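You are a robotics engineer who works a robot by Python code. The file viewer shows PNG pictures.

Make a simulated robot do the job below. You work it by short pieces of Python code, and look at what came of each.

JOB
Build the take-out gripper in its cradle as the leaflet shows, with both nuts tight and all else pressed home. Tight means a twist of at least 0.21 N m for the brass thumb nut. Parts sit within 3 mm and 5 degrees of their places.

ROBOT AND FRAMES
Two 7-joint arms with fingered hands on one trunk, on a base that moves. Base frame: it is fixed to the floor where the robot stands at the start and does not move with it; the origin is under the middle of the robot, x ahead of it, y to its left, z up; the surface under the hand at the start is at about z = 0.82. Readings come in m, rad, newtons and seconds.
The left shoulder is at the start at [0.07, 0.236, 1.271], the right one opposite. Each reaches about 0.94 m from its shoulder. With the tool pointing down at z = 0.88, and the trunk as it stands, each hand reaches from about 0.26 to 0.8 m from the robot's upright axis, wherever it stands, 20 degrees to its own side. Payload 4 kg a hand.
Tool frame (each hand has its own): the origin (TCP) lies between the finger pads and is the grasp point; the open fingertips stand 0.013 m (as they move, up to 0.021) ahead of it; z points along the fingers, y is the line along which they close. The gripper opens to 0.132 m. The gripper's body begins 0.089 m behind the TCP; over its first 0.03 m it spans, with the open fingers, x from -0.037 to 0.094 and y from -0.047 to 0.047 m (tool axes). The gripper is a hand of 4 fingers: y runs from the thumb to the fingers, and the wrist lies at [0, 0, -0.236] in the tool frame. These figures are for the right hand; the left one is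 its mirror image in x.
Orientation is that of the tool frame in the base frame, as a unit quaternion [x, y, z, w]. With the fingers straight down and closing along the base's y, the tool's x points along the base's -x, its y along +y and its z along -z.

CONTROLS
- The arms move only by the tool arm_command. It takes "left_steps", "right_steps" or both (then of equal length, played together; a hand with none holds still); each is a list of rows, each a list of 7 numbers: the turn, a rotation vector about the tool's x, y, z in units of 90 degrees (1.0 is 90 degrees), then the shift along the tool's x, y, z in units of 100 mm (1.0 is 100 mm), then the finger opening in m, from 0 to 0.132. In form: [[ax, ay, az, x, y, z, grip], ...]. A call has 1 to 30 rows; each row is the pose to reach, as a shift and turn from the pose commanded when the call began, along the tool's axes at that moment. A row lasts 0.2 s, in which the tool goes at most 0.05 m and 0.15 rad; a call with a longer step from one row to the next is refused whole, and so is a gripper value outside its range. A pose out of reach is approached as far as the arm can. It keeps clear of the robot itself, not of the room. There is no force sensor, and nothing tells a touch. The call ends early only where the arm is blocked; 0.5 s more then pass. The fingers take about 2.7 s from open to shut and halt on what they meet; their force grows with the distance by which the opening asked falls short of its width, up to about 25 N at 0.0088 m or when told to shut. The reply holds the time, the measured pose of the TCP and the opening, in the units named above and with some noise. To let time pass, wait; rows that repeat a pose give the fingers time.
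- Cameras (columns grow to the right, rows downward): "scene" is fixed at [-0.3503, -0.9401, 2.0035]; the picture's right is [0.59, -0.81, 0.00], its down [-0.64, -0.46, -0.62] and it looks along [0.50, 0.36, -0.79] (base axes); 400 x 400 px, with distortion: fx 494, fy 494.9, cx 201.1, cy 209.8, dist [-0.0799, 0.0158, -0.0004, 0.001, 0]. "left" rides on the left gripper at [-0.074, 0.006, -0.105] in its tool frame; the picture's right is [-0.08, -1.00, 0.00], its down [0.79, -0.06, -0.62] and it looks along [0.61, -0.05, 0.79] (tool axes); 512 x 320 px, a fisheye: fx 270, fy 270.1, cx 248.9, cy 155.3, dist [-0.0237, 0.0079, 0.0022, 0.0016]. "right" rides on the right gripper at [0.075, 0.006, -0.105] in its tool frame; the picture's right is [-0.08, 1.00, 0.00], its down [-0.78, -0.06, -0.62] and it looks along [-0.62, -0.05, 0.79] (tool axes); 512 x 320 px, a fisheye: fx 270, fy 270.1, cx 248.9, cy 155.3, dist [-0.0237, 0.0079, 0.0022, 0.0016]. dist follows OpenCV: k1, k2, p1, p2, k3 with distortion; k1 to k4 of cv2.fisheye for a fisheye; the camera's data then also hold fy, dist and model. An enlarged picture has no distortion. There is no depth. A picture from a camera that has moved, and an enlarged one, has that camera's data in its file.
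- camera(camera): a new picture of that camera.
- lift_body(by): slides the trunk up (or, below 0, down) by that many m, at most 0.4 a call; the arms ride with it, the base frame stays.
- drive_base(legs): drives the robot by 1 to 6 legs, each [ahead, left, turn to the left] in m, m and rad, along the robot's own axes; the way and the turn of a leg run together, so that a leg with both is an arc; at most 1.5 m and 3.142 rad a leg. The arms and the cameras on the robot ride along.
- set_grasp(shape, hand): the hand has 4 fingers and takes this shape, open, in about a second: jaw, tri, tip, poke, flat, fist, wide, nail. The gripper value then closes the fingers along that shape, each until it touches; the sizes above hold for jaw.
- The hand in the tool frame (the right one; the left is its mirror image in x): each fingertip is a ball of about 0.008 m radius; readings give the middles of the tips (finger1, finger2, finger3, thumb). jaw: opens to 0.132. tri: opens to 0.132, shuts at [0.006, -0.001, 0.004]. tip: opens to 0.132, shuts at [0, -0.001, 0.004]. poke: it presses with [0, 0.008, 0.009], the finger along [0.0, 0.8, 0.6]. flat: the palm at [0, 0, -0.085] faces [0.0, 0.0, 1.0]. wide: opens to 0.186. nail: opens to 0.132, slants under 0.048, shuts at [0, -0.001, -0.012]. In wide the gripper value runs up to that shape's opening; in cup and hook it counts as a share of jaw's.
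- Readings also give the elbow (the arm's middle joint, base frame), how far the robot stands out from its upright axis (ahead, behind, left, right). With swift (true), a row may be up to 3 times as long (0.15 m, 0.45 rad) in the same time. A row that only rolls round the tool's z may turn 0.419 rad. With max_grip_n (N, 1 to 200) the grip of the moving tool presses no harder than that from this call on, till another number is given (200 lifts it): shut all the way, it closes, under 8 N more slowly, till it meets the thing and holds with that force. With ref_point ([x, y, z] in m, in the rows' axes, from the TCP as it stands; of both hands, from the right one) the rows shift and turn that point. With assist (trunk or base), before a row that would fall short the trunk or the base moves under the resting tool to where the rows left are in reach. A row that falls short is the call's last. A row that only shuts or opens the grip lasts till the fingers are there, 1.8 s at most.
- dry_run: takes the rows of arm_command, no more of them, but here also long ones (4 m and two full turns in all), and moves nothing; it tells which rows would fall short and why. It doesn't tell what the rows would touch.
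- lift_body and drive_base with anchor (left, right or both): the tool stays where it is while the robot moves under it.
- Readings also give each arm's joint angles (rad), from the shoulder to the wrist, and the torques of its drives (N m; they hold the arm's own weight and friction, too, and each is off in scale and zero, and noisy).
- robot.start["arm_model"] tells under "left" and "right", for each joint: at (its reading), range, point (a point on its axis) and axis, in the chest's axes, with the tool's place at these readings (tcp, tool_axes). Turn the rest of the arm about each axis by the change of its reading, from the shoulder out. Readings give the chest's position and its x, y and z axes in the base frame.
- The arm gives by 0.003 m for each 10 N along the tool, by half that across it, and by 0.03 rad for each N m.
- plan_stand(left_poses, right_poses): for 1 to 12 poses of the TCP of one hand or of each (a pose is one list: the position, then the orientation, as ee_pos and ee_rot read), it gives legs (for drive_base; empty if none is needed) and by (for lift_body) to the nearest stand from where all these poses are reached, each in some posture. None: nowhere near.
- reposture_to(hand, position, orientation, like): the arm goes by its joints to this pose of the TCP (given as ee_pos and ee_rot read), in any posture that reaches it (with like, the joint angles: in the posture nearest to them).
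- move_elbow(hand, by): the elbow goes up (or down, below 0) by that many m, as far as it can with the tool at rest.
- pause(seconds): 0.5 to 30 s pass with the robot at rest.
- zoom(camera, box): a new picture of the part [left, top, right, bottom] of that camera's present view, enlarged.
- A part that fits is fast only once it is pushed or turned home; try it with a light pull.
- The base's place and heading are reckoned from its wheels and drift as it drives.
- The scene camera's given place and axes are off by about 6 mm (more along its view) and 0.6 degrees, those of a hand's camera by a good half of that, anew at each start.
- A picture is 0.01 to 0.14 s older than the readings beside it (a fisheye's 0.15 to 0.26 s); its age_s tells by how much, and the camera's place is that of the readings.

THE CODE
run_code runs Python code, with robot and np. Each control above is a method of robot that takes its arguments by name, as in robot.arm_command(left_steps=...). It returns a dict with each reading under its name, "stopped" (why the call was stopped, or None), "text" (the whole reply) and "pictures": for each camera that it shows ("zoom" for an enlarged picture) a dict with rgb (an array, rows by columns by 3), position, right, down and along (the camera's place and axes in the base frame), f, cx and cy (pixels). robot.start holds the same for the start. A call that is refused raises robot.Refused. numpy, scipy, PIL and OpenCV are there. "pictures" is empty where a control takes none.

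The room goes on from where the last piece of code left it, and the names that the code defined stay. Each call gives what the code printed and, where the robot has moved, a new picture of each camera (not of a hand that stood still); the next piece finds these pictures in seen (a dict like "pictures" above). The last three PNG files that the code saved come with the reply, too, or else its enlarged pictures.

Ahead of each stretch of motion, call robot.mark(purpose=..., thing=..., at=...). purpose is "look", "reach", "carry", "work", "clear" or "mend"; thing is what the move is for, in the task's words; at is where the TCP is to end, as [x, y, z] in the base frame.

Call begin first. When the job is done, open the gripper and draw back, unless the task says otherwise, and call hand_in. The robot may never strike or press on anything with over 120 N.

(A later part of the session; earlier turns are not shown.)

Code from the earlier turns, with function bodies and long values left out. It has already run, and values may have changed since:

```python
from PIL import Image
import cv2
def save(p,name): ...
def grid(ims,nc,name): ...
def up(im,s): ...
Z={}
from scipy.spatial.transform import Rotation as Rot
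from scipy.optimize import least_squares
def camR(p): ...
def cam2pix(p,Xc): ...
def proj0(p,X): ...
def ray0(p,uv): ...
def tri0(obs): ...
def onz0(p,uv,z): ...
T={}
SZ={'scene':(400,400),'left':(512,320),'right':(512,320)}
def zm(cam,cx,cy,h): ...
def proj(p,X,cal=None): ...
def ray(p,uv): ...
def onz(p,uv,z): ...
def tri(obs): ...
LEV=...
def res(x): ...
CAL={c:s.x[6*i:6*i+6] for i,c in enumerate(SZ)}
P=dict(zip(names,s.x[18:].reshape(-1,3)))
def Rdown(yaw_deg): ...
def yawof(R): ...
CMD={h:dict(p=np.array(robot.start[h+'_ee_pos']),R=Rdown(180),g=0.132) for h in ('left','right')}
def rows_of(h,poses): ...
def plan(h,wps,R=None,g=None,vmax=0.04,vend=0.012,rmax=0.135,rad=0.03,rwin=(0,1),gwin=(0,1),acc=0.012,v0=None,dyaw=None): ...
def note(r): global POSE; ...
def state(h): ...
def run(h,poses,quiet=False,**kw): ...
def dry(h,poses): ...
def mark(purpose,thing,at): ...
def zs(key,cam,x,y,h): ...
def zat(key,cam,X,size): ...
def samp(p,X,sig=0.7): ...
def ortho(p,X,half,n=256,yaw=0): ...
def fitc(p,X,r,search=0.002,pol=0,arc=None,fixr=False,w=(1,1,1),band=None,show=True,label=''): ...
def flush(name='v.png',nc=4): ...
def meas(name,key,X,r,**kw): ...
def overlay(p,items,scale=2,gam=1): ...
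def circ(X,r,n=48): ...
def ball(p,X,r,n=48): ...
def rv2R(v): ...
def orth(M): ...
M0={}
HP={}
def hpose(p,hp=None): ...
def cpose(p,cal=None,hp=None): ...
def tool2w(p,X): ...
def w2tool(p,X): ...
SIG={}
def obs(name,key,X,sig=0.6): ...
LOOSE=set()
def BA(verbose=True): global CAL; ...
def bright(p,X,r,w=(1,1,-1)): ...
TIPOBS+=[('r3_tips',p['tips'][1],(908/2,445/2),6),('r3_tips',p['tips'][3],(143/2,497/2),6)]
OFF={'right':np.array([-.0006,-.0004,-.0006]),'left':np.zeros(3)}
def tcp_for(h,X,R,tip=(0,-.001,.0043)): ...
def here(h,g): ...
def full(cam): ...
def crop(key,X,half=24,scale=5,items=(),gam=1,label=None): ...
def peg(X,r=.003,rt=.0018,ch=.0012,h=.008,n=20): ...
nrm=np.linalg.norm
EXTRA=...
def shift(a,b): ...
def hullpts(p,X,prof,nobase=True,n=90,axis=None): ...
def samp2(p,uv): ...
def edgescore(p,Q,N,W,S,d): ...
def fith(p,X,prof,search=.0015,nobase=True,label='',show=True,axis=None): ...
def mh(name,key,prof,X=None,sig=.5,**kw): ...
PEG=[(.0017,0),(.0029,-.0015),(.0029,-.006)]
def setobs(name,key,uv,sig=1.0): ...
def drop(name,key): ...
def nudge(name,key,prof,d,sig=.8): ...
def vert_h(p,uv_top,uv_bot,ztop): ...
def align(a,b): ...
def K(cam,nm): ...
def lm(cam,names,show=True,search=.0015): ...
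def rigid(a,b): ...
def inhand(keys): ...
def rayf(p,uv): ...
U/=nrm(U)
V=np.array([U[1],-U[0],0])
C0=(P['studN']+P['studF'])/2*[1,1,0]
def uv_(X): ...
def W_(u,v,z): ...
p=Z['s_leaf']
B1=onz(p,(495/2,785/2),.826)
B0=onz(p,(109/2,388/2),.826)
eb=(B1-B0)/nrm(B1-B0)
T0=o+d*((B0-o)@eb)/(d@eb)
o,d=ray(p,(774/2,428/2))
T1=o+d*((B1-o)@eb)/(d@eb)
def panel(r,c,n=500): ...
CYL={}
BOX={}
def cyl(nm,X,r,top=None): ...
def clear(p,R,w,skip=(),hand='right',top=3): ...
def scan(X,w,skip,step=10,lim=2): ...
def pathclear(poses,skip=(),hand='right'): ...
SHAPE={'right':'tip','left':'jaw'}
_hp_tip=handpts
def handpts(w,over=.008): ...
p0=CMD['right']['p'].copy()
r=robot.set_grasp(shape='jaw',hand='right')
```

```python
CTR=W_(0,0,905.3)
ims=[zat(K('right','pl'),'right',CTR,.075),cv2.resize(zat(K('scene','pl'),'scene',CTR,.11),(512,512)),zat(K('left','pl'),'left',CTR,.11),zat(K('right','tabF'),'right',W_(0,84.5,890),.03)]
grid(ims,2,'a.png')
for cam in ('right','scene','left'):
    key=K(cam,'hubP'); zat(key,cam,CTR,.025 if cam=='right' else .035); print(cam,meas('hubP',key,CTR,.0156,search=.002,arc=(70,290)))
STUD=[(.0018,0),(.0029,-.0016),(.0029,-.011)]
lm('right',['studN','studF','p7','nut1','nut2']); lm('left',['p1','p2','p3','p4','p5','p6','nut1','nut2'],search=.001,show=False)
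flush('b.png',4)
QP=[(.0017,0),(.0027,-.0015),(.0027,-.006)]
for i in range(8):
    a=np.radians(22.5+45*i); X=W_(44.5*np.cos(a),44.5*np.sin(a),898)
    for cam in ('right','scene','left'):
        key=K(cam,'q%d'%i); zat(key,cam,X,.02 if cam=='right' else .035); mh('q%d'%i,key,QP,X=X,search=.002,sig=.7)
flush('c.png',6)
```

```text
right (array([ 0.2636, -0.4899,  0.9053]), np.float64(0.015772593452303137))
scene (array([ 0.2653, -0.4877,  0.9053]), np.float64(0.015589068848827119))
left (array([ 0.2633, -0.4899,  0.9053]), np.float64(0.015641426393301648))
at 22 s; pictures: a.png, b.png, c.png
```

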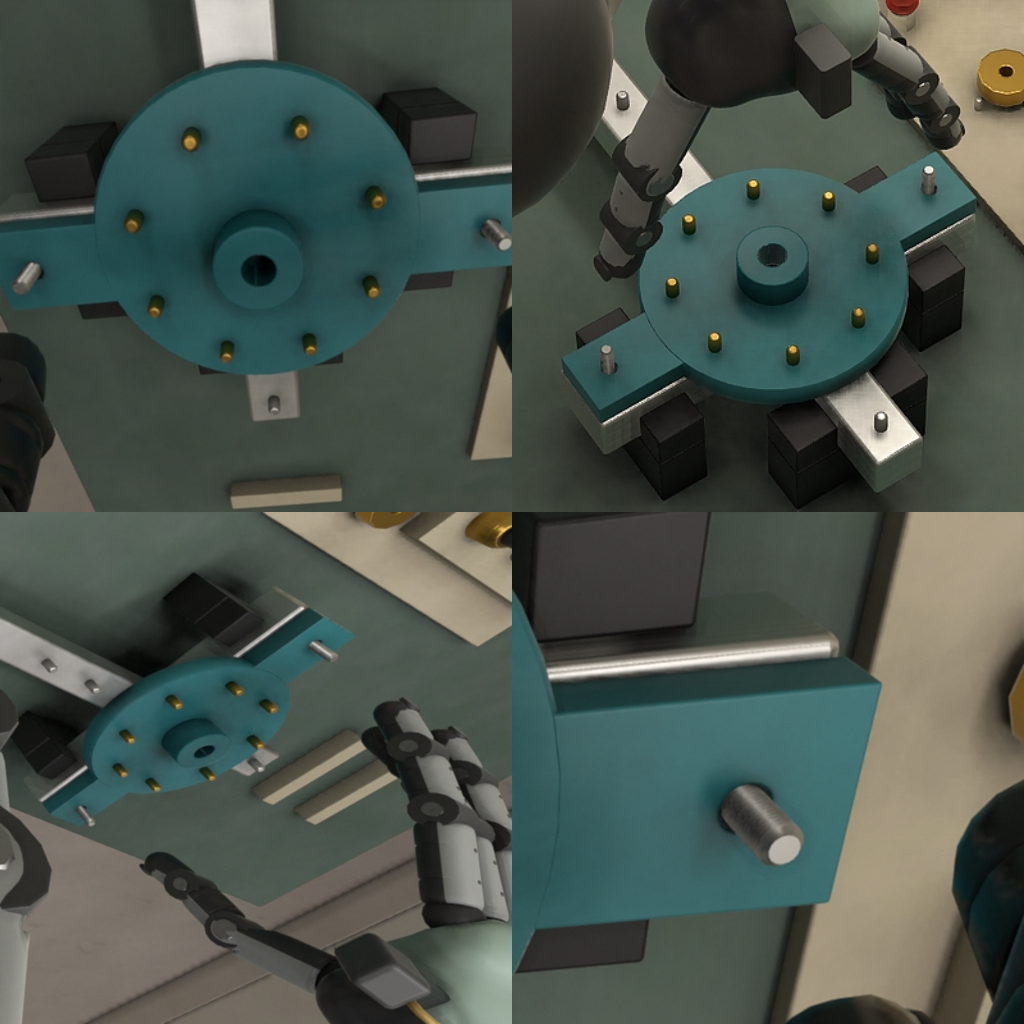

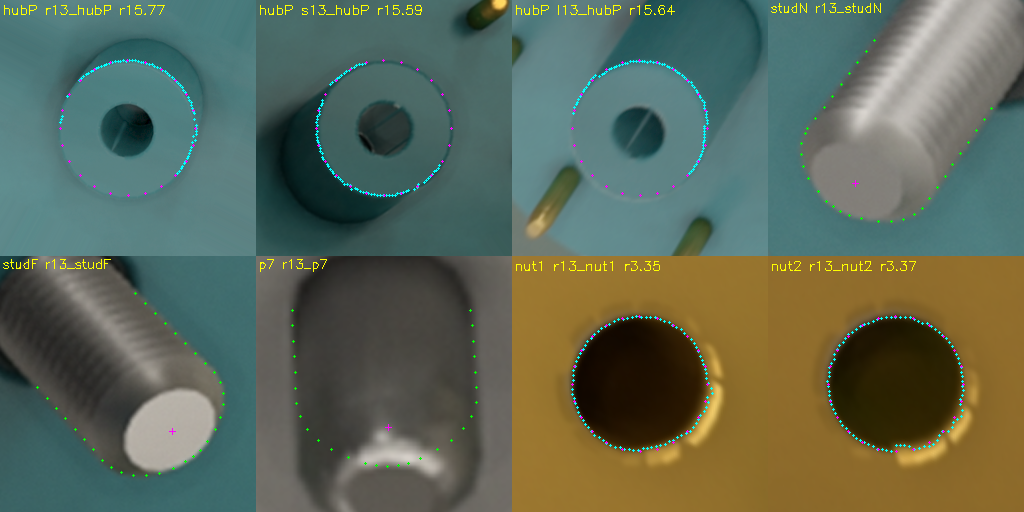

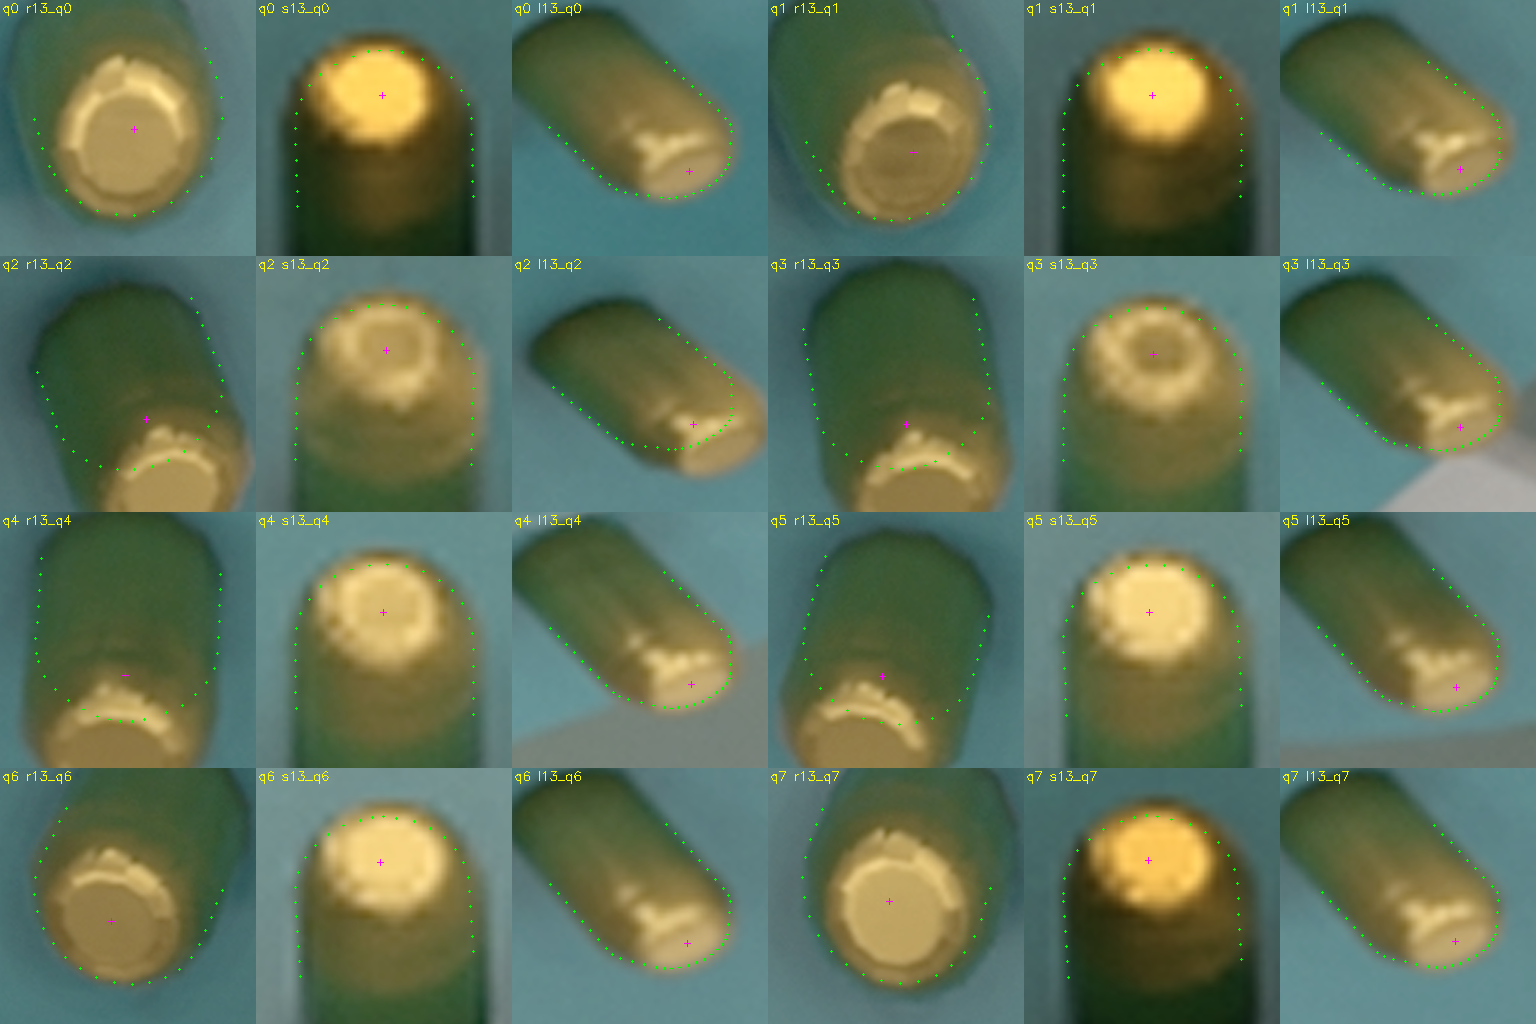

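```python
POL=[None]
def edgescore(p,Q,N,W,S,d):
    G=samp2(p,Q[None]+S[:,None]-N[None]*d)-samp2(p,Q[None]+S[:,None]+N[None]*d)   # inside minus outside
    if POL[0] is None: return (np.sqrt(nrm(G,axis=-1)+1)*W).sum(1)/W.sum()
    g=G@np.array(POL[0],float); return (np.sign(g)*np.sqrt(np.abs(g))*W).sum(1)/W.sum()
def mhp(name,key,prof,pol,**kw):
    POL[0]=pol
    try: return mh(name,key,prof,**kw)
    finally: POL[0]=None
for i in range(8):
    a=np.radians(22.5+45*i); X=W_(44.5*np.cos(a),44.5*np.sin(a),900)
    for cam in ('right','scene','left'):
        mhp('q%d'%i,K(cam,'q%d'%i),PEG,(.3,0,-1),X=X,search=.002,sig=.7,show=cam!='left')
mh('p7',K('right','p7'),PEG,X=P['p7']+[0,0,.002],search=.001)
flush('c.png',6); LEV.append(['q%d'%i for i in range(8)])
BA()
for k in ['q%d'%i for i in range(8)]+['hubP','studN','studF','p7','nut1','nut2']: print(k,uv_(P[k]))
```

```text
cost 160.1 blocks 245 big []
scene [ 4.6 -3.8 13.2 -0.6 -6.6 -7.4] +- [1.  1.1 1.2 1.6 1.6 1.8]
left [ 1.1  0.6 -2.5  5.1 -1.7 -3.2] +- [1.1 1.3 1.3 0.8 0.9 1. ]
right [ 3.6 -3.6  4.4 -0.1 -4.3  1.2] +- [1.3 1.3 1.3 0.3 0.6 0.8]
('right', 8) [-0.8 -1.1  0.5 -0.5 -0.4  0.7]
('right', 8) [-0.8 -1.1  0.5 -0.5 -0.4  0.7]
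('left', 13) [ 0.7  0.4  0.1  0.  -0.1 -0. ]
('right', 13) [ 1.7  1.4  0.8  0.5  0.2 -1.4]
q0 [ 40.9  17.4 900.1]
q1 [ 16.6  41.6 900.1]
q2 [-17.7  41.6 900.1]
q3 [-42.   17.4 900.1]
q4 [-42.1 -16.8 900.1]
q5 [-17.7 -41.  900.1]
q6 [ 16.5 -41.  900.1]
q7 [ 40.9 -16.7 900.1]
hubP [ -0.3   0.2 906.6]
studN [ -0.1 -84.7 905.2]
studF [ -0.1  84.3 905.2]
p7 [-84.6  -0.1 888.4]
nut1 [ 61.2 175.8 845.6]
nut2 [ -8.8 165.5 845.6]
at 22 s; pictures: c.png
```

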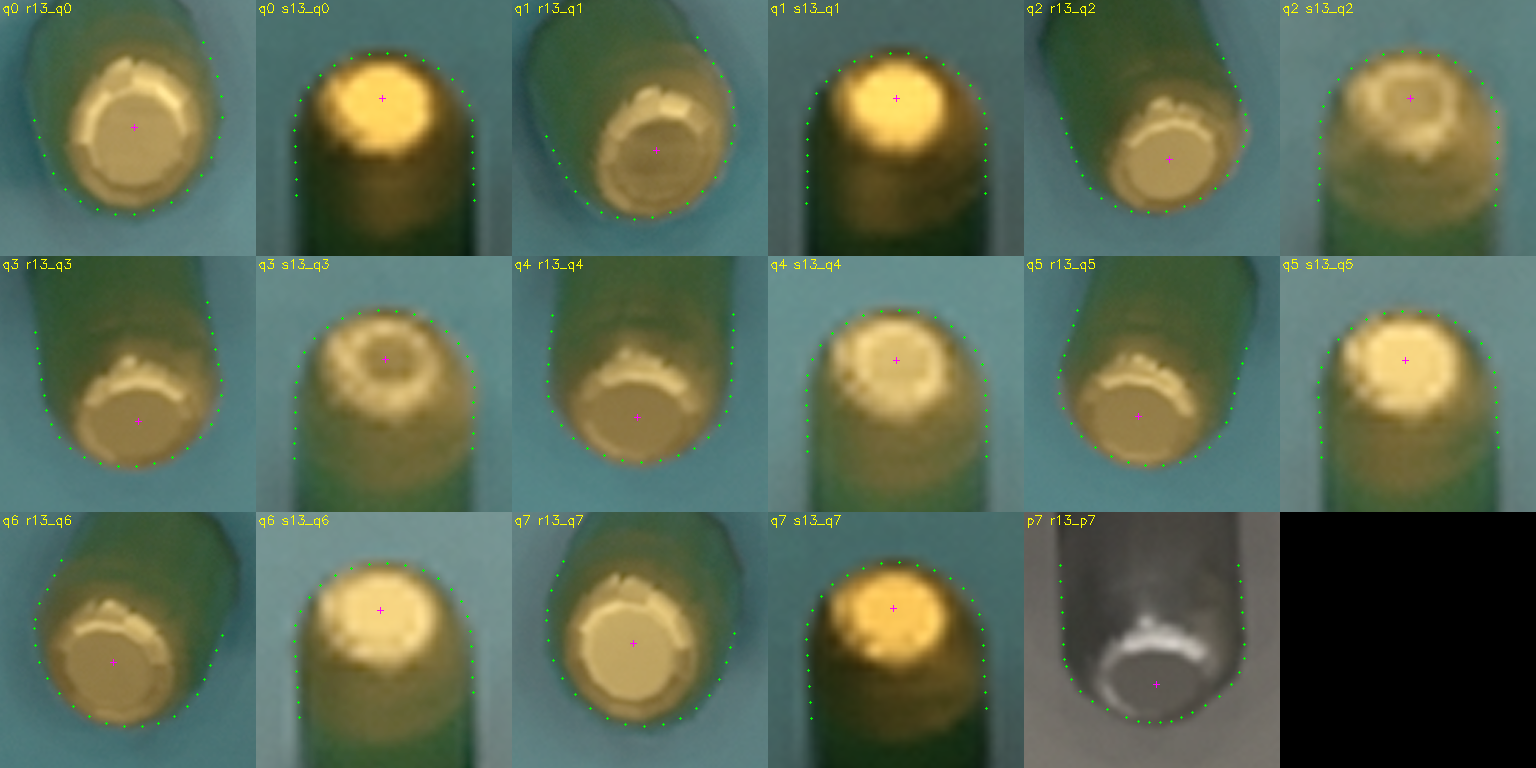

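```python
for i in range(8): cyl('q%d'%i,P['q%d'%i],3)
CYL['disc']=(0,0,59,890.2); CYL['hub']=(0,0,15.7,906.6); BOX['tab']=(-18,18,-100,100,890.2)
OFF['right']=np.array([-.0005,0,.0005])
R=Rdown(166); tg=tcp_for('right',[*P['nut1'][:2],.8418],R); hov=tg+[0,0,.032]
pl=plan('right',[hov+[0,0,.075],hov],R,0.038,rwin=(0,.75),gwin=(0,.75),rmax=.145,rad=.05,vend=.006); pathclear(pl); dry('right',pl)
mark('reach','brass thumb nut',tg)
r=run('right',pl); r=robot.pause(seconds=0.5); note(r); state('right'); print(r['right_fingertips'])
lm('right',['nut1','nut2'],search=.003); zs(K('right','v'),'right',250,125,110)
p=Z[K('right','v')]; Image.fromarray(overlay(p,[(ball(p,t,.008),(0,255,0)) for t in tool2w(p,p['tips'])],gam=.7)).save('a.png'); flush()
print(w2tool(p,onz(Z[K('right','nut1')],dict(T['nut1'])[K('right','nut1')],P['nut1'][2])))
```

```text
path clearance [(('g1', 10.6), 15), (('g1', 13.9), 14), (('g1', 28.7), 13)] of 16
16 rows: every row is in reach
right fingertips at the last pose, as now bent (base frame): [[0.446, -0.414, 0.874], [0.468, -0.422, 0.873], [0.491, -0.425, 0.874], [0.433, -0.563, 0.874]]
t=25.6 right pos [ 0.4511 -0.4926  0.8777] meas-cmd mm [-0.2 -0.2  0.1] rot err deg [ 0.14  0.21 -0.02] yaw 166.0 w 0.0375
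   q [-0.85, 2.096, 0.244, 1.77, -0.852, 0.211, 0.813] tau [14.24, 10.34, 6.67, -0.54, 0.02, -0.24, 0.07]
t=26.1 right pos [ 0.4508 -0.4927  0.8779] meas-cmd mm [-0.5 -0.3  0.3] rot err deg [ 0.13  0.1  -0.14] yaw 165.9 w 0.0378
   q [-0.848, 2.094, 0.243, 1.77, -0.852, 0.209, 0.813] tau [13.72, 10.4, 6.99, -0.75, -0.04, -0.13, 0.13]
[[0.023, 0.0271, 0.0054], [-0.0003, 0.0277, 0.0047], [-0.0221, 0.0272, 0.0056], [-0.0005, -0.0286, 0.0042]]
[ 0.0011 -0.0021  0.0323]
at 26 s; pictures: scene, right, a.png, v.png
```

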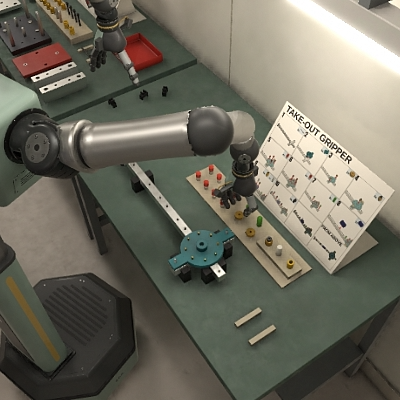

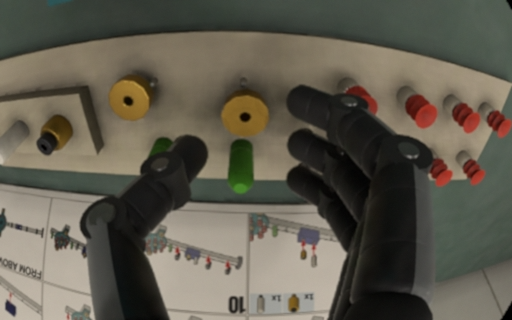

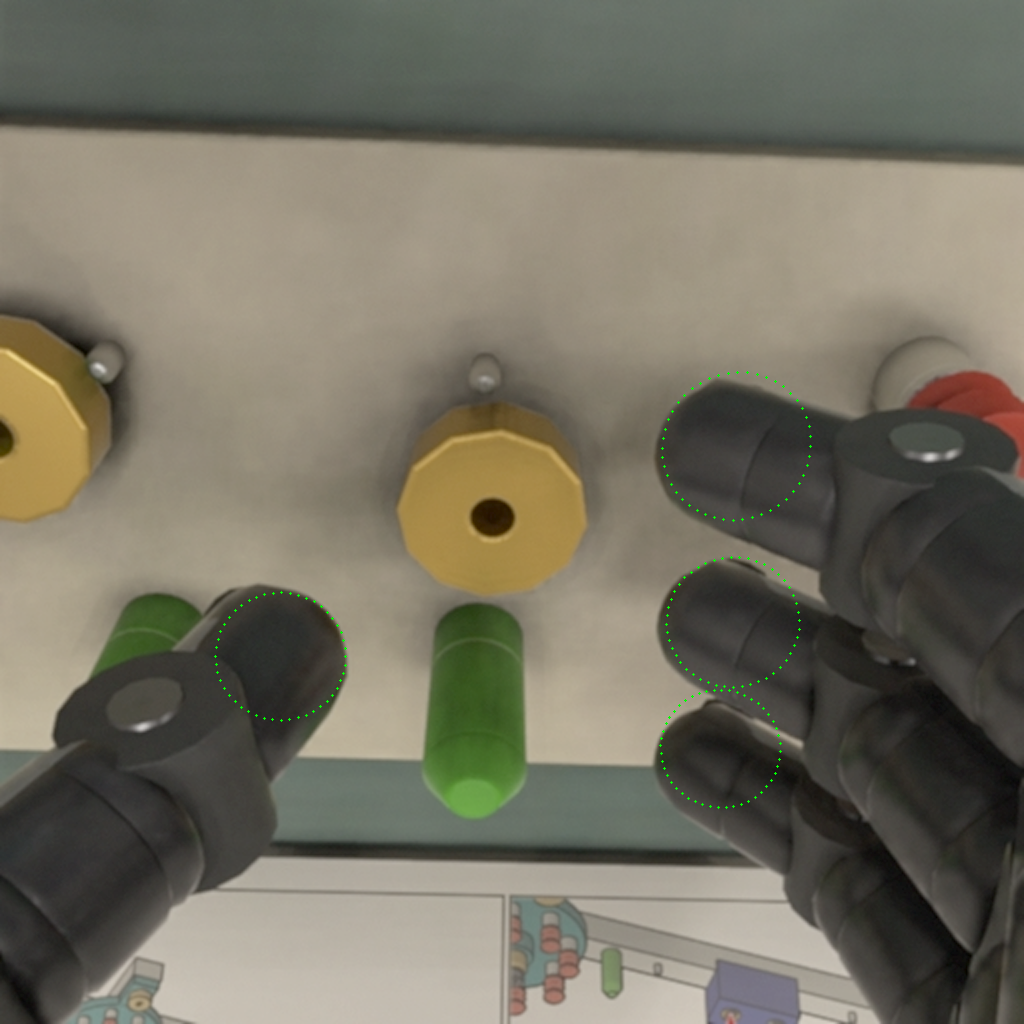

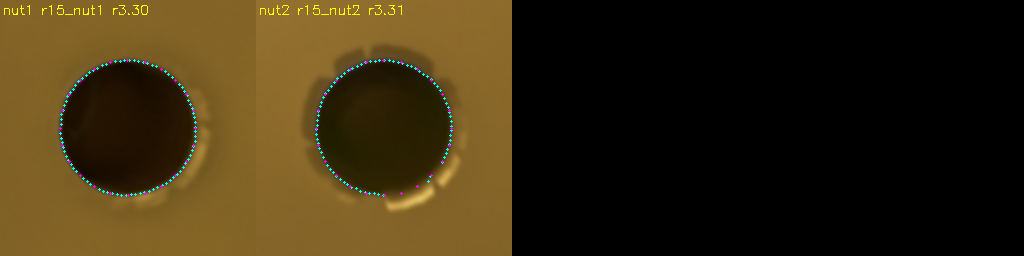

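```python
import inspect
_BA=BA
SRC_SIG=dict(pos=.0008)
def BA(verbose=True,free=None):
    """free: hand poses to solve with the map held fixed (quick); None: everything"""
    global CAL
    if free is not None:
        for k in free:
            ob=[(nm,a,b) for nm in T for a,b in T[nm] if (Z[a]['cam'],Z[a]['pose'])==k and nm in FIXED]; p=Z[ob[0][1]]
            def f(v):
                r=[(proj_h(Z[a],P[nm],{k:v})[0]-b)/np.hypot(SIG.get((nm,a),1.5),.00012*Z[a]['f']/nrm(P[nm]-p['position'])) for nm,a,b in ob]
                return np.r_[np.concatenate(r),prior(p,k,v)]
            s=least_squares(f,np.zeros(6),x_scale=1e-3,loss='soft_l1',f_scale=2); HP[k]=s.x
            if verbose: print(k,np.round(s.x*1000,1),'res',{nm:np.round(s.fun[2*i:2*i+2],1).tolist() for i,(nm,a,b) in enumerate(ob)})
        return
    names=[k for k in T if T[k]]; keys=sorted({a for k in names for a,b in T[k]}|{t[0] for t in TIPOBS})
    hps={(Z[a]['cam'],Z[a]['pose']):Z[a] for a in keys if Z[a]['cam']!='scene'}
    hl=list(hps); cams=list(SZ); ic={c:6*i for i,c in enumerate(cams)}; ih={k:18+6*i for i,k in enumerate(hl)}; ip={k:18+6*len(hl)+3*i for i,k in enumerate(names)}
    x=np.concatenate([CAL[c] for c in cams]+[HP.get(k,np.zeros(6)) for k in hl]+[P[k] for k in names]); blocks=[]
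    def camidx(p): return list(range(ic[p['cam']],ic[p['cam']]+6))+([] if p['cam']=='scene' else list(range(ih[p['cam'],p['pose']],ih[p['cam'],p['pose']]+6)))
    for k in names:
        for a,b in T[k]:
            p=Z[a]; sg=np.hypot(SIG.get((k,a),1.5),0.00008*p['f']/nrm(P[k]-p['position']))
            def f(v,p=p,b=b,sg=sg): o,R=cpose(p,{p['cam']:v[:6]},{(p['cam'],p['pose']):v[6:12]}); return (cam2pix(p,(v[-3:]-o)@R)[0]-b)/sg
            blocks.append((camidx(p)+list(range(ip[k],ip[k]+3)),f,True,(k,a)))
    for a,Xt,b,sg in TIPOBS:
        p=Z[a]
        def f(v,p=p,Xt=Xt,b=b,sg=sg): m,Rm=M0[p['cam']]; return (cam2pix(p,(np.array(Xt)-m-Rm@v[3:6])@(Rm@rv2R(v[:3])))[0]-b)/sg
        blocks.append((camidx(p)[:6],f,True,('tip',a)))
    for c in cams: blocks.append((list(range(ic[c],ic[c]+6)),lambda v,s=(1.3 if c=='scene' else .7):np.r_[v[:3]/(.006*s),v[3:]/(.004*s)],False,None))
    for k in hl: blocks.append((list(range(ih[k],ih[k]+6)),lambda v,p=hps[k],k=k:prior(p,k,v),False,None))
    for L in LEV:
        L=[k for k in L if k in ip]
        if len(L)>1: blocks.append(([ip[k]+2 for k in L],lambda z:(z-z.mean())/.0001,False,None))
    for L,f in EXTRA:
        if all(k in ip for k in L): blocks.append(([ip[k]+j for k in L for j in range(3)],lambda v,f=f:np.atleast_1d(f(*v.reshape(-1,3))),False,None))
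    for k in names: blocks.append((list(range(ip[k],ip[k]+3)),lambda v,x0=P[k].copy():(v-x0)/.02,False,None))
    for it in range(5):
        H=np.zeros((len(x),len(x))); g=np.zeros(len(x)); cost=0; big=[]
        for idx,f,rob,lab in blocks:
            v=x[idx]; r=f(v); J=np.stack([(f(v+1e-6*e)-r)/1e-6 for e in np.eye(len(v))],1); n2=r@r; w=1/np.sqrt(1+n2/4) if rob else 1
            H[np.ix_(idx,idx)]+=w*J.T@J; g[idx]+=w*J.T@r; cost+=w*n2
            if lab and n2>14: big.append((lab,np.round(r,1).tolist()))
        dx=np.linalg.solve(H,g); x=x-dx
        if np.abs(dx).max()<4e-5: break
    CAL={c:x[ic[c]:ic[c]+6] for c in cams}; HP.update({k:x[ih[k]:ih[k]+6] for k in hl}); P.update({k:x[ip[k]:ip[k]+3] for k in names})
    if verbose:
        print('cost',round(cost,1),'blocks',len(blocks),'big',big)
        for c in cams: print(c,np.round(CAL[c]*1000,1))
        for k in sorted(hl,key=lambda k:k[1])[-6:]:
            p=hps[k]
            if k[0]=='right' and 'cmd' in p: o,R=hpose(p); print(k,'corr',np.round(HP[k]*1000,1),'true-cmd mm',np.round((o-p['cmd'][0])*1000,1),'mrad',np.round(Rot.from_matrix(R@p['cmd'][1].T).as_rotvec()*1000,1))
def prior(p,k,v):
    o,R=hpose(p,{k:v}); m,Rm=M0[k[0]]; s=3 if k in LOOSE else 1
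    return np.r_[v[:3]/.0025,v[3:]/.0008,Rot.from_matrix(R@Rm@camR(p).T).as_rotvec()/.0025,(o+R@m-p['position'])/.0013]/s
def proj_h(p,X,hp): o,R=cpose(p,None,hp); return cam2pix(p,(np.atleast_2d(X)-o)@R)
FIXED=set(P)
def lm(cam,names,show=True,search=.0015):
    for nm in names:
        key=K(cam,nm); zat(key,cam,P[nm],.02 if cam=='right' else .035); lmk(nm,key,show,search)
def lmk(nm,key,show=True,search=.0015):
        kw=dict(search=search,show=show)
        if nm[0]=='p': mh(nm,key,PEG,**kw)
        elif nm[0]=='q': mhp(nm,key,PEG,(.3,0,-1),sig=.7,**kw)
        elif nm.startswith('nut'): meas(nm,key,P[nm],.0033,pol=1,**kw)
        elif nm.startswith('stud'): mh(nm,key,STUD,**kw)
        elif nm.startswith('cup'): meas(nm,key,P[nm],.0074,pol=-1,w=(1,-.3,-.3),**kw)
        elif nm[0]=='g': meas(nm,key,P[nm],.0034,pol=-1,arc=(60,300),**kw)
        elif nm=='fit': meas(nm,key,P[nm],.0062,arc=(60,300),**kw)
        elif nm=='white': meas(nm,key,P[nm],.0065,pol=-1,**kw)
        elif nm=='yel': meas(nm,key,P[nm],.0042,arc=(-80,80),**kw)
        elif nm=='hubP': meas(nm,key,P[nm],.0156,arc=(70,290),**kw)
lm('right',['g1','fit','cupA3','cupA2','cupA1','cupB1','cupB2'],search=.002)
cups=['cup%s%d'%(a,i) for a in 'AB' for i in range(1,5)]
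for nm in cups+['g1','g2','fit','white','yel']:
    for a in [a for a,b in T[nm] if Z[a]['pose']==0]: lmk(nm,a,show=nm in('cupA1','g1','fit','white','yel'),search=.001)
flush('a.png',6)
p=Z[K('right','v')]; k=K('right','v')
TIPOBS+=[(k,p['tips'][0],(729/2,455/2),3),(k,p['tips'][1],(724/2,625/2),3),(k,p['tips'][2],(714/2,762/2),4),(k,p['tips'][3],(278/2,653/2),3)]
BA()
```

```text
cost 150.0 blocks 259 big []
scene [ 4.  -4.3 11.7  0.5 -6.9 -7.7]
left [ 1.4  1.1 -4.1  4.8 -1.6 -2.6]
right [ 3.6 -3.   2.8  0.4 -4.6  1.7]
('right', 6) corr [-1.5 -1.8 -0.1 -1.1  0.5 -0.3] true-cmd mm [-0.8  1.2  1.2] mrad [ 4.6  0.  -2.3]
('right', 8) corr [-0.9 -1.1  0.5 -0.8 -0.4  0.6] true-cmd mm [-1.1  0.2  1. ] mrad [0.9 2.7 3.8]
('right', 13) corr [ 1.9  1.1  0.7  0.2  0.2 -1.6] true-cmd mm [-0.6 -0.3  0.9] mrad [-2.9  0.4  2.9]
('right', 15) corr [0.5 0.1 1.7 0.6 0.7 1. ] true-cmd mm [0.1 0.5 1.3] mrad [ 2.7  1.8 -0.7]
at 26 s; pictures: a.png
```

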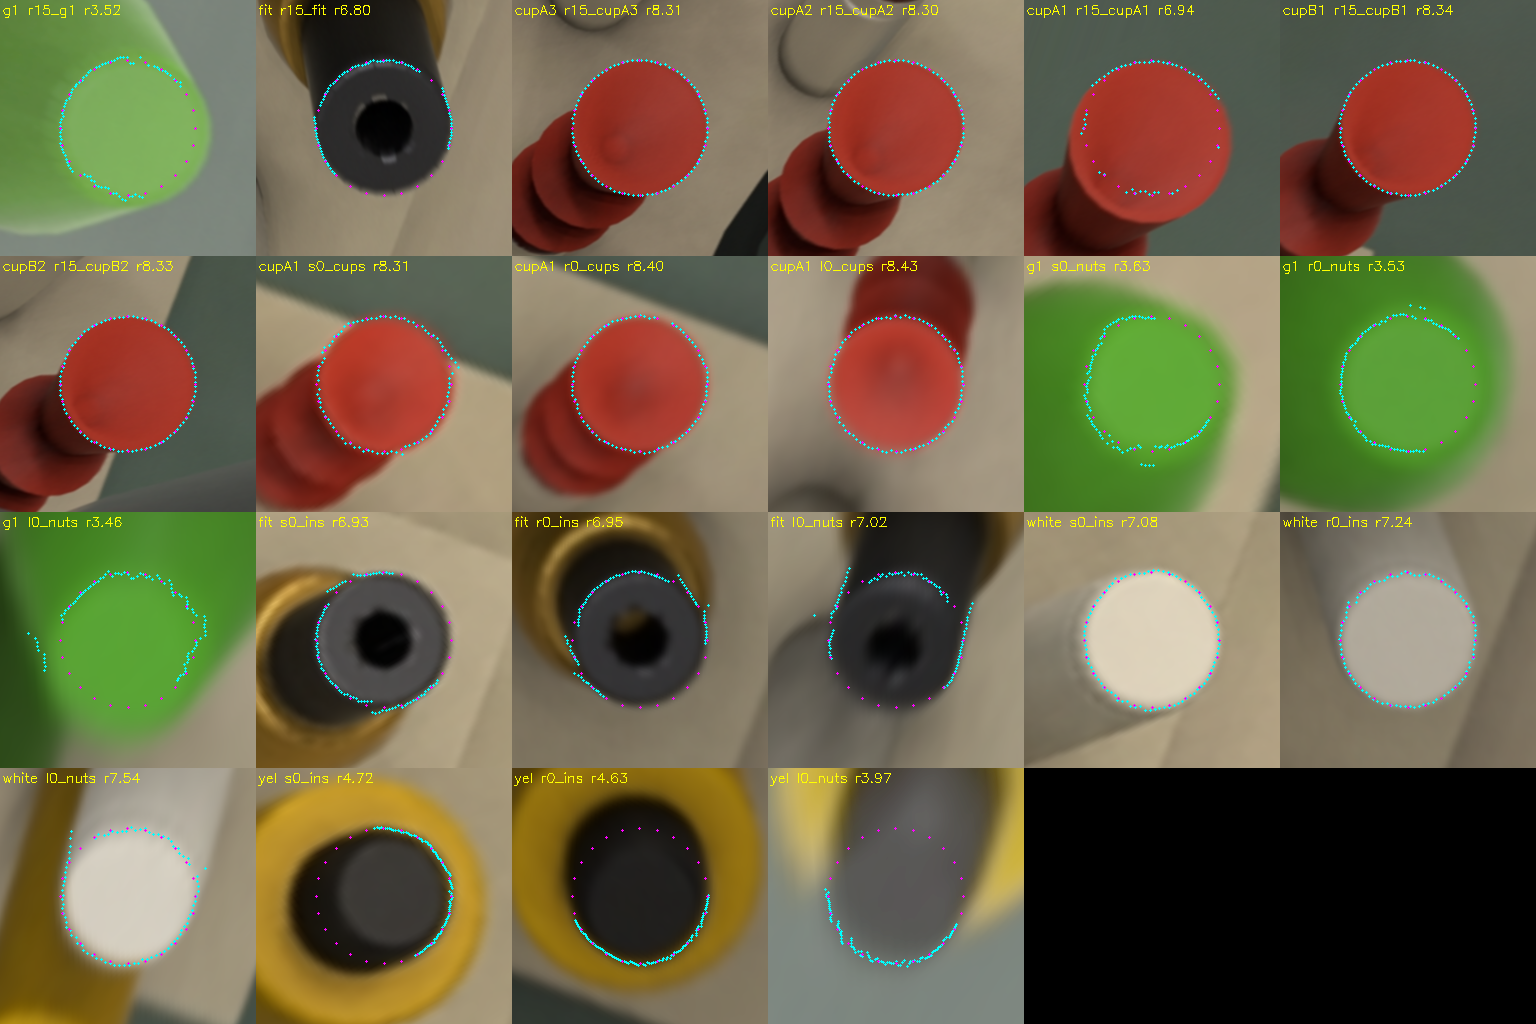

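```python
def lmk(nm,key,show=True,search=.0015):
        kw=dict(search=search,show=show)
        if nm[0]=='p': mh(nm,key,PEG,**kw)
        elif nm[0]=='q': mhp(nm,key,PEG,(.3,0,-1),sig=.7,**kw)
        elif nm.startswith('nut'): meas(nm,key,P[nm],.0033,pol=1,**kw)
        elif nm.startswith('stud'): mh(nm,key,STUD,**kw)
        elif nm.startswith('cup'): meas(nm,key,P[nm],.00833,pol=-1,w=(1,-.3,-.3),fixr=True,**kw)
        elif nm[0]=='g': meas(nm,key,P[nm],.0035,pol=-1,arc=(60,300),fixr=True,**kw)
        elif nm=='fit': meas(nm,key,P[nm],.0029,pol=1,fixr=True,**kw)
        elif nm=='white': meas(nm,key,P[nm],.0072,pol=-1,**kw)
        elif nm=='yel': meas(nm,key,P[nm],.0046,arc=(-90,90),fixr=True,**kw)
        elif nm=='hubP': meas(nm,key,P[nm],.0156,arc=(70,290),**kw)
for nm in cups+['g1','g2','fit','yel']:
    for a in [a for a,b in T[nm]]: lmk(nm,a,show=False,search=.0015)
BA()
for k in cups: cyl(k,P[k],8.4)
p=Z[K('right','nut1')]; o,Rt=hpose(p); print(w2tool(p,P['nut1']), uv_(P['nut1']))
OFF['right']=o-CMD['right']['p']; print(OFF)
R=CMD['right']['R']; tg=tcp_for('right',P['nut1']-[0,0,.0042],R,tip=(0,-.0005,.0045)); print(tg-CMD['right']['p'],clear(tg+OFF['right'],R,.038,('nut1',)))
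r=run('right',plan('right',[tg],vmax=.015,vend=.005)+[(tg,R,0.015)]); print(r['right_fingertips'])
zs(K('right','v'),'right',250,150,80); p=Z[K('right','v')]; Image.fromarray(overlay(p,[(ball(p,t,.008),(0,255,0)) for t in tool2w(p,p['tips'])],gam=.7)).save('a.png')
```

```text
cost 121.7 blocks 259 big []
scene [ 4.4 -4.3 11.6  0.5 -6.3 -7.8]
left [ 1.3  1.  -4.2  4.7 -1.7 -2.7]
right [ 4.1 -2.5  2.7  0.4 -4.6  1.8]
('right', 6) corr [-1.5 -1.6 -0.2 -1.1  0.5 -0.3] true-cmd mm [-0.8  1.2  1.2] mrad [ 4.6  0.2 -2.4]
('right', 8) corr [-0.9 -0.9  0.5 -0.8 -0.4  0.5] true-cmd mm [-1.1  0.2  1. ] mrad [0.9 2.9 3.8]
('right', 13) corr [ 1.8  1.4  0.5  0.2  0.2 -1.6] true-cmd mm [-0.6 -0.3  0.9] mrad [-3.   0.7  2.8]
('right', 15) corr [1.5 1.  2.3 0.5 0.8 1.1] true-cmd mm [0.1 0.5 1.4] mrad [ 3.7  2.7 -0.1]
[-0.     -0.0017  0.0345] [ 61.3 176.2 844.5]
{'right': array([0.0001, 0.0005, 0.0014]), 'left': array([0., 0., 0.])}
[-0.0003 -0.001  -0.0342] [('tray', -0.5), ('cupA4', 3.8), ('cupB4', 3.8)]
t=28.5 right pos [ 0.4504 -0.4935  0.8434] meas-cmd mm [-0.5 -0.1  0. ] rot err deg [ 0.13  0.1  -0.14] yaw 165.9 w 0.0187
   q [-0.969, 2.108, 0.265, 1.733, -0.771, 0.182, 0.82] tau [14.37, 8.89, 6.28, -0.41, -0.06, -0.15, 0.13]
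[[0.0229, 0.0079, 0.0015], [0.0, 0.0259, 0.0063], [-0.024, 0.0082, 0.0014], [-0.0007, -0.0127, 0.0011]]
at 28 s; pictures: scene, right, a.png
```

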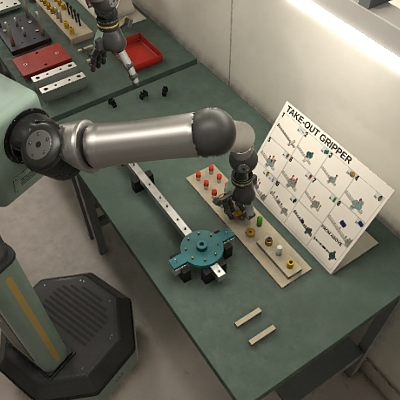

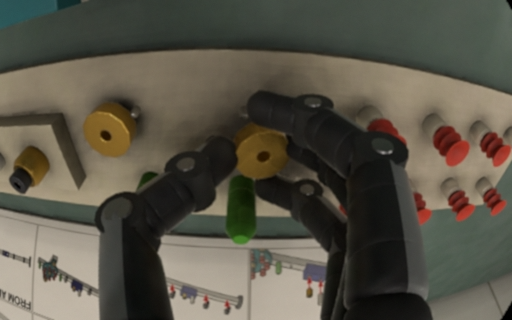

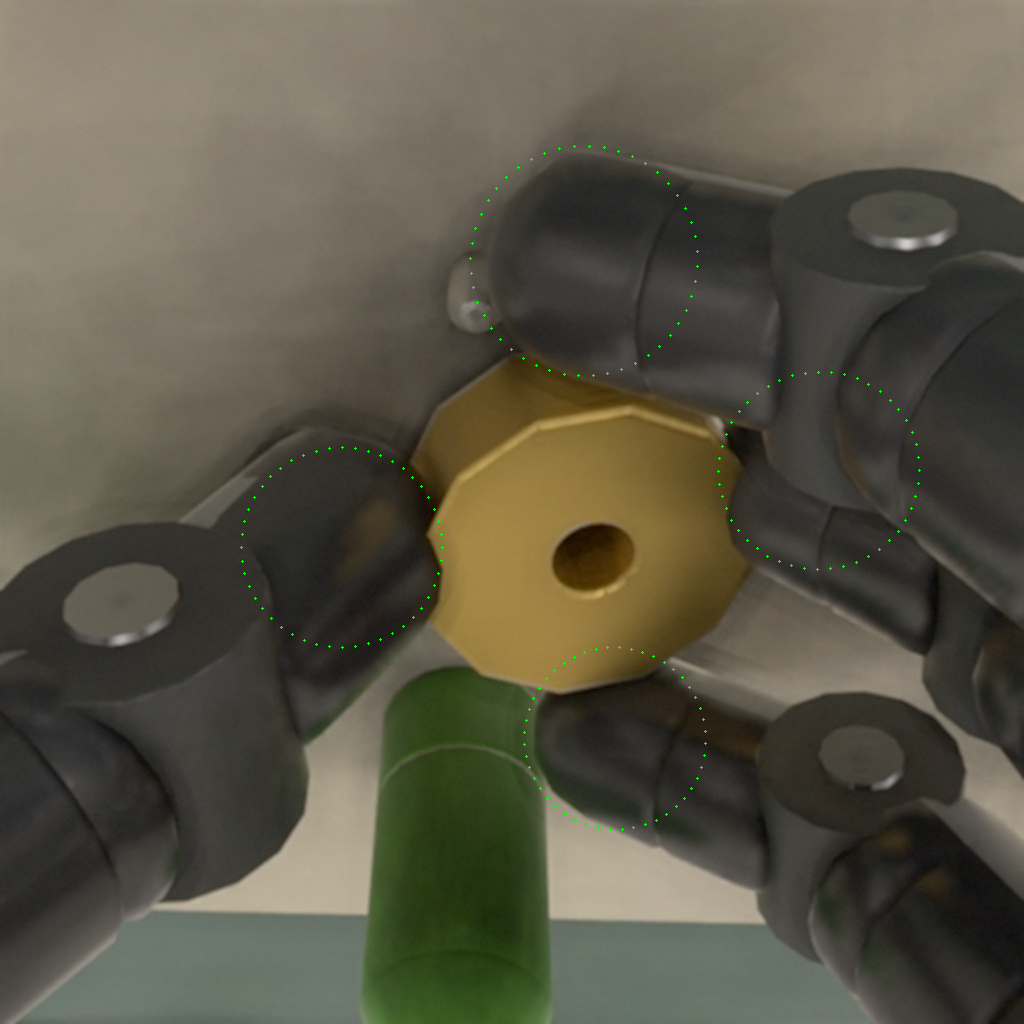

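```python
mark('mend','brass thumb nut',CMD['right']['p'])
r=run('right',here('right',0.0)*3,max_grip_n=8); print(r['right_fingertips'])
zs(K('right','v'),'right',250,150,80); p=Z[K('right','v')]; Image.fromarray(overlay(p,[(ball(p,t,.008),(0,255,0)) for t in tool2w(p,p['tips'])],gam=.7)).save('a.png')
ims=[cv2.resize(zat(K('scene','n'),'scene',P['nut1'],.04),(512,512)),zat(K('left','n'),'left',P['nut1'],.04)]; grid(ims,2,'b.png')
```

```text
t=29.5 right pos [ 0.4505 -0.4933  0.8436] meas-cmd mm [-0.4  0.1  0.2] rot err deg [ 0.13  0.1  -0.14] yaw 165.9 w 0.0169
   q [-0.967, 2.107, 0.265, 1.733, -0.771, 0.182, 0.819] tau [13.12, 8.8, 6.1, -0.78, -0.16, -0.26, 0.14]
[[0.0229, 0.0117, 0.0038], [-0.0001, 0.0223, 0.006], [-0.0223, 0.0103, 0.004], [0.0004, -0.0169, 0.0027]]
at 30 s; pictures: scene, a.png, b.png
```

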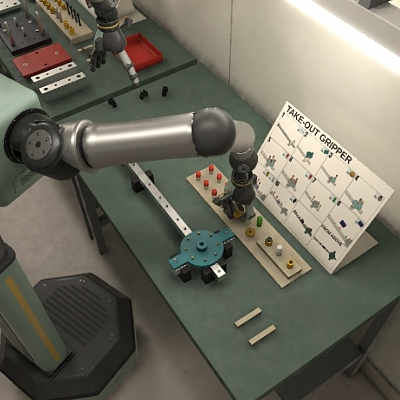

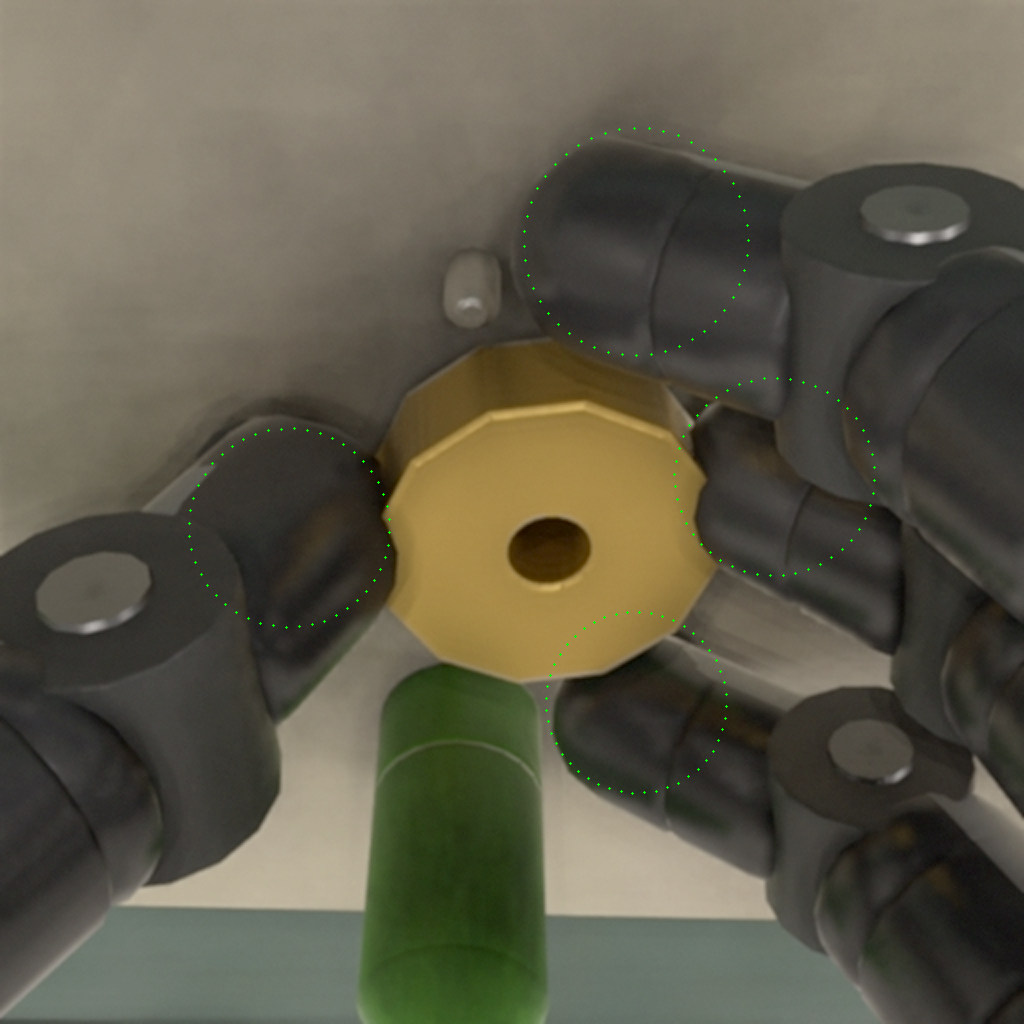

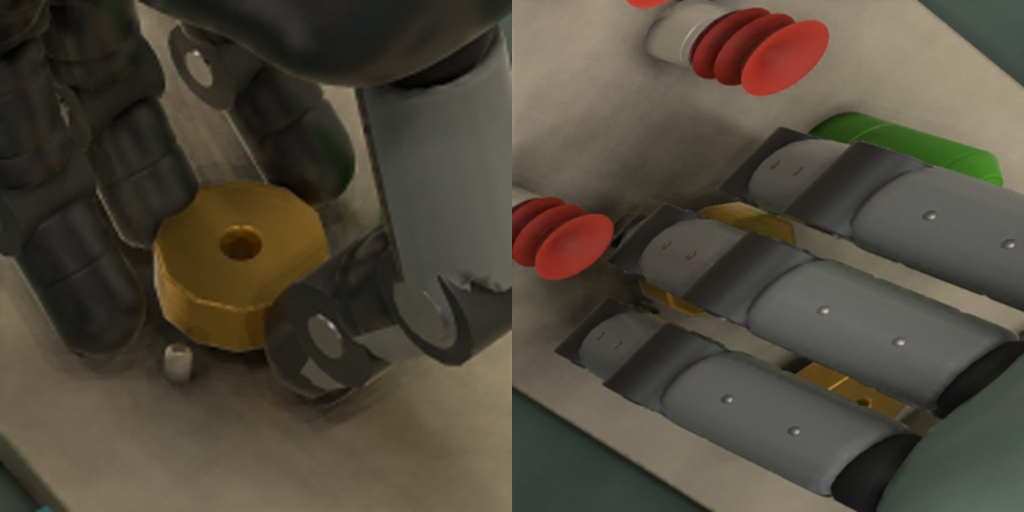

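```python
CYL.pop('nut1'); FIXED=set(P)-{'nut1'}
OFF['right']=np.array([-.0004,.0003,.001])
R=Rdown(362); hov=tcp_for('right',P['studF']+[0,0,.013+.008],R,tip=(0,.0027,.0003))
p0=CMD['right']['p']
pl=plan('right',[p0+[0,0,.1],hov+[0,0,.025],hov],R,rwin=(.17,.93),rmax=.145,rad=.04,vend=.006,dyaw=196,vmax=.025); pathclear(pl[2:]); dry('right',pl)
mark('carry','brass thumb nut',hov-[0,0,.012])
r=run('right',pl); r=robot.pause(seconds=0.5); note(r); state('right'); print(r['right_fingertips'])
X=tool2w(full('right'),(0,.0027,.0003))
ims=[zat(K('right','n'),'right',X,.025),cv2.resize(zat(K('scene','n'),'scene',X,.035),(512,512)),zat(K('left','n'),'left',X,.035),zs(K('right','v'),'right',250,130,120)]; grid(ims,2,'b.png')
```

```text
path clearance [(('g1', 6.6), 0), (('studF', 8.8), 25), (('g1', 13.7), 1)] of 26
28 rows: every row is in reach
right fingertips at the last pose, as now bent (base frame): [[0.366, -0.526, 0.922], [0.344, -0.537, 0.92], [0.32, -0.527, 0.922], [0.342, -0.498, 0.923]]
t=35.6 right pos [ 0.3436 -0.516   0.9241] meas-cmd mm [-0.2 -0.1 -0.3] rot err deg [ 0.   -0.11 -0.17] yaw 1.8 w 0.0168
   q [-0.33, 2.302, -0.487, 2.101, -0.501, 0.232, -2.571] tau [9.91, 15.3, 4.1, -0.89, -0.05, -0.32, 0.15]
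t=36.1 right pos [ 0.3434 -0.5158  0.9244] meas-cmd mm [-0.4  0.1  0. ] rot err deg [-0.11 -0.12 -0.28] yaw 1.7 w 0.0168
   q [-0.33, 2.302, -0.489, 2.101, -0.501, 0.23, -2.569] tau [9.32, 14.87, 4.76, -1.21, -0.06, -0.22, 0.13]
[[0.0233, 0.0113, 0.0047], [-0.0005, 0.0196, 0.0063], [-0.0224, 0.0121, 0.0037], [0.0001, -0.0187, 0.0046]]
at 36 s; pictures: scene, right, b.png
```

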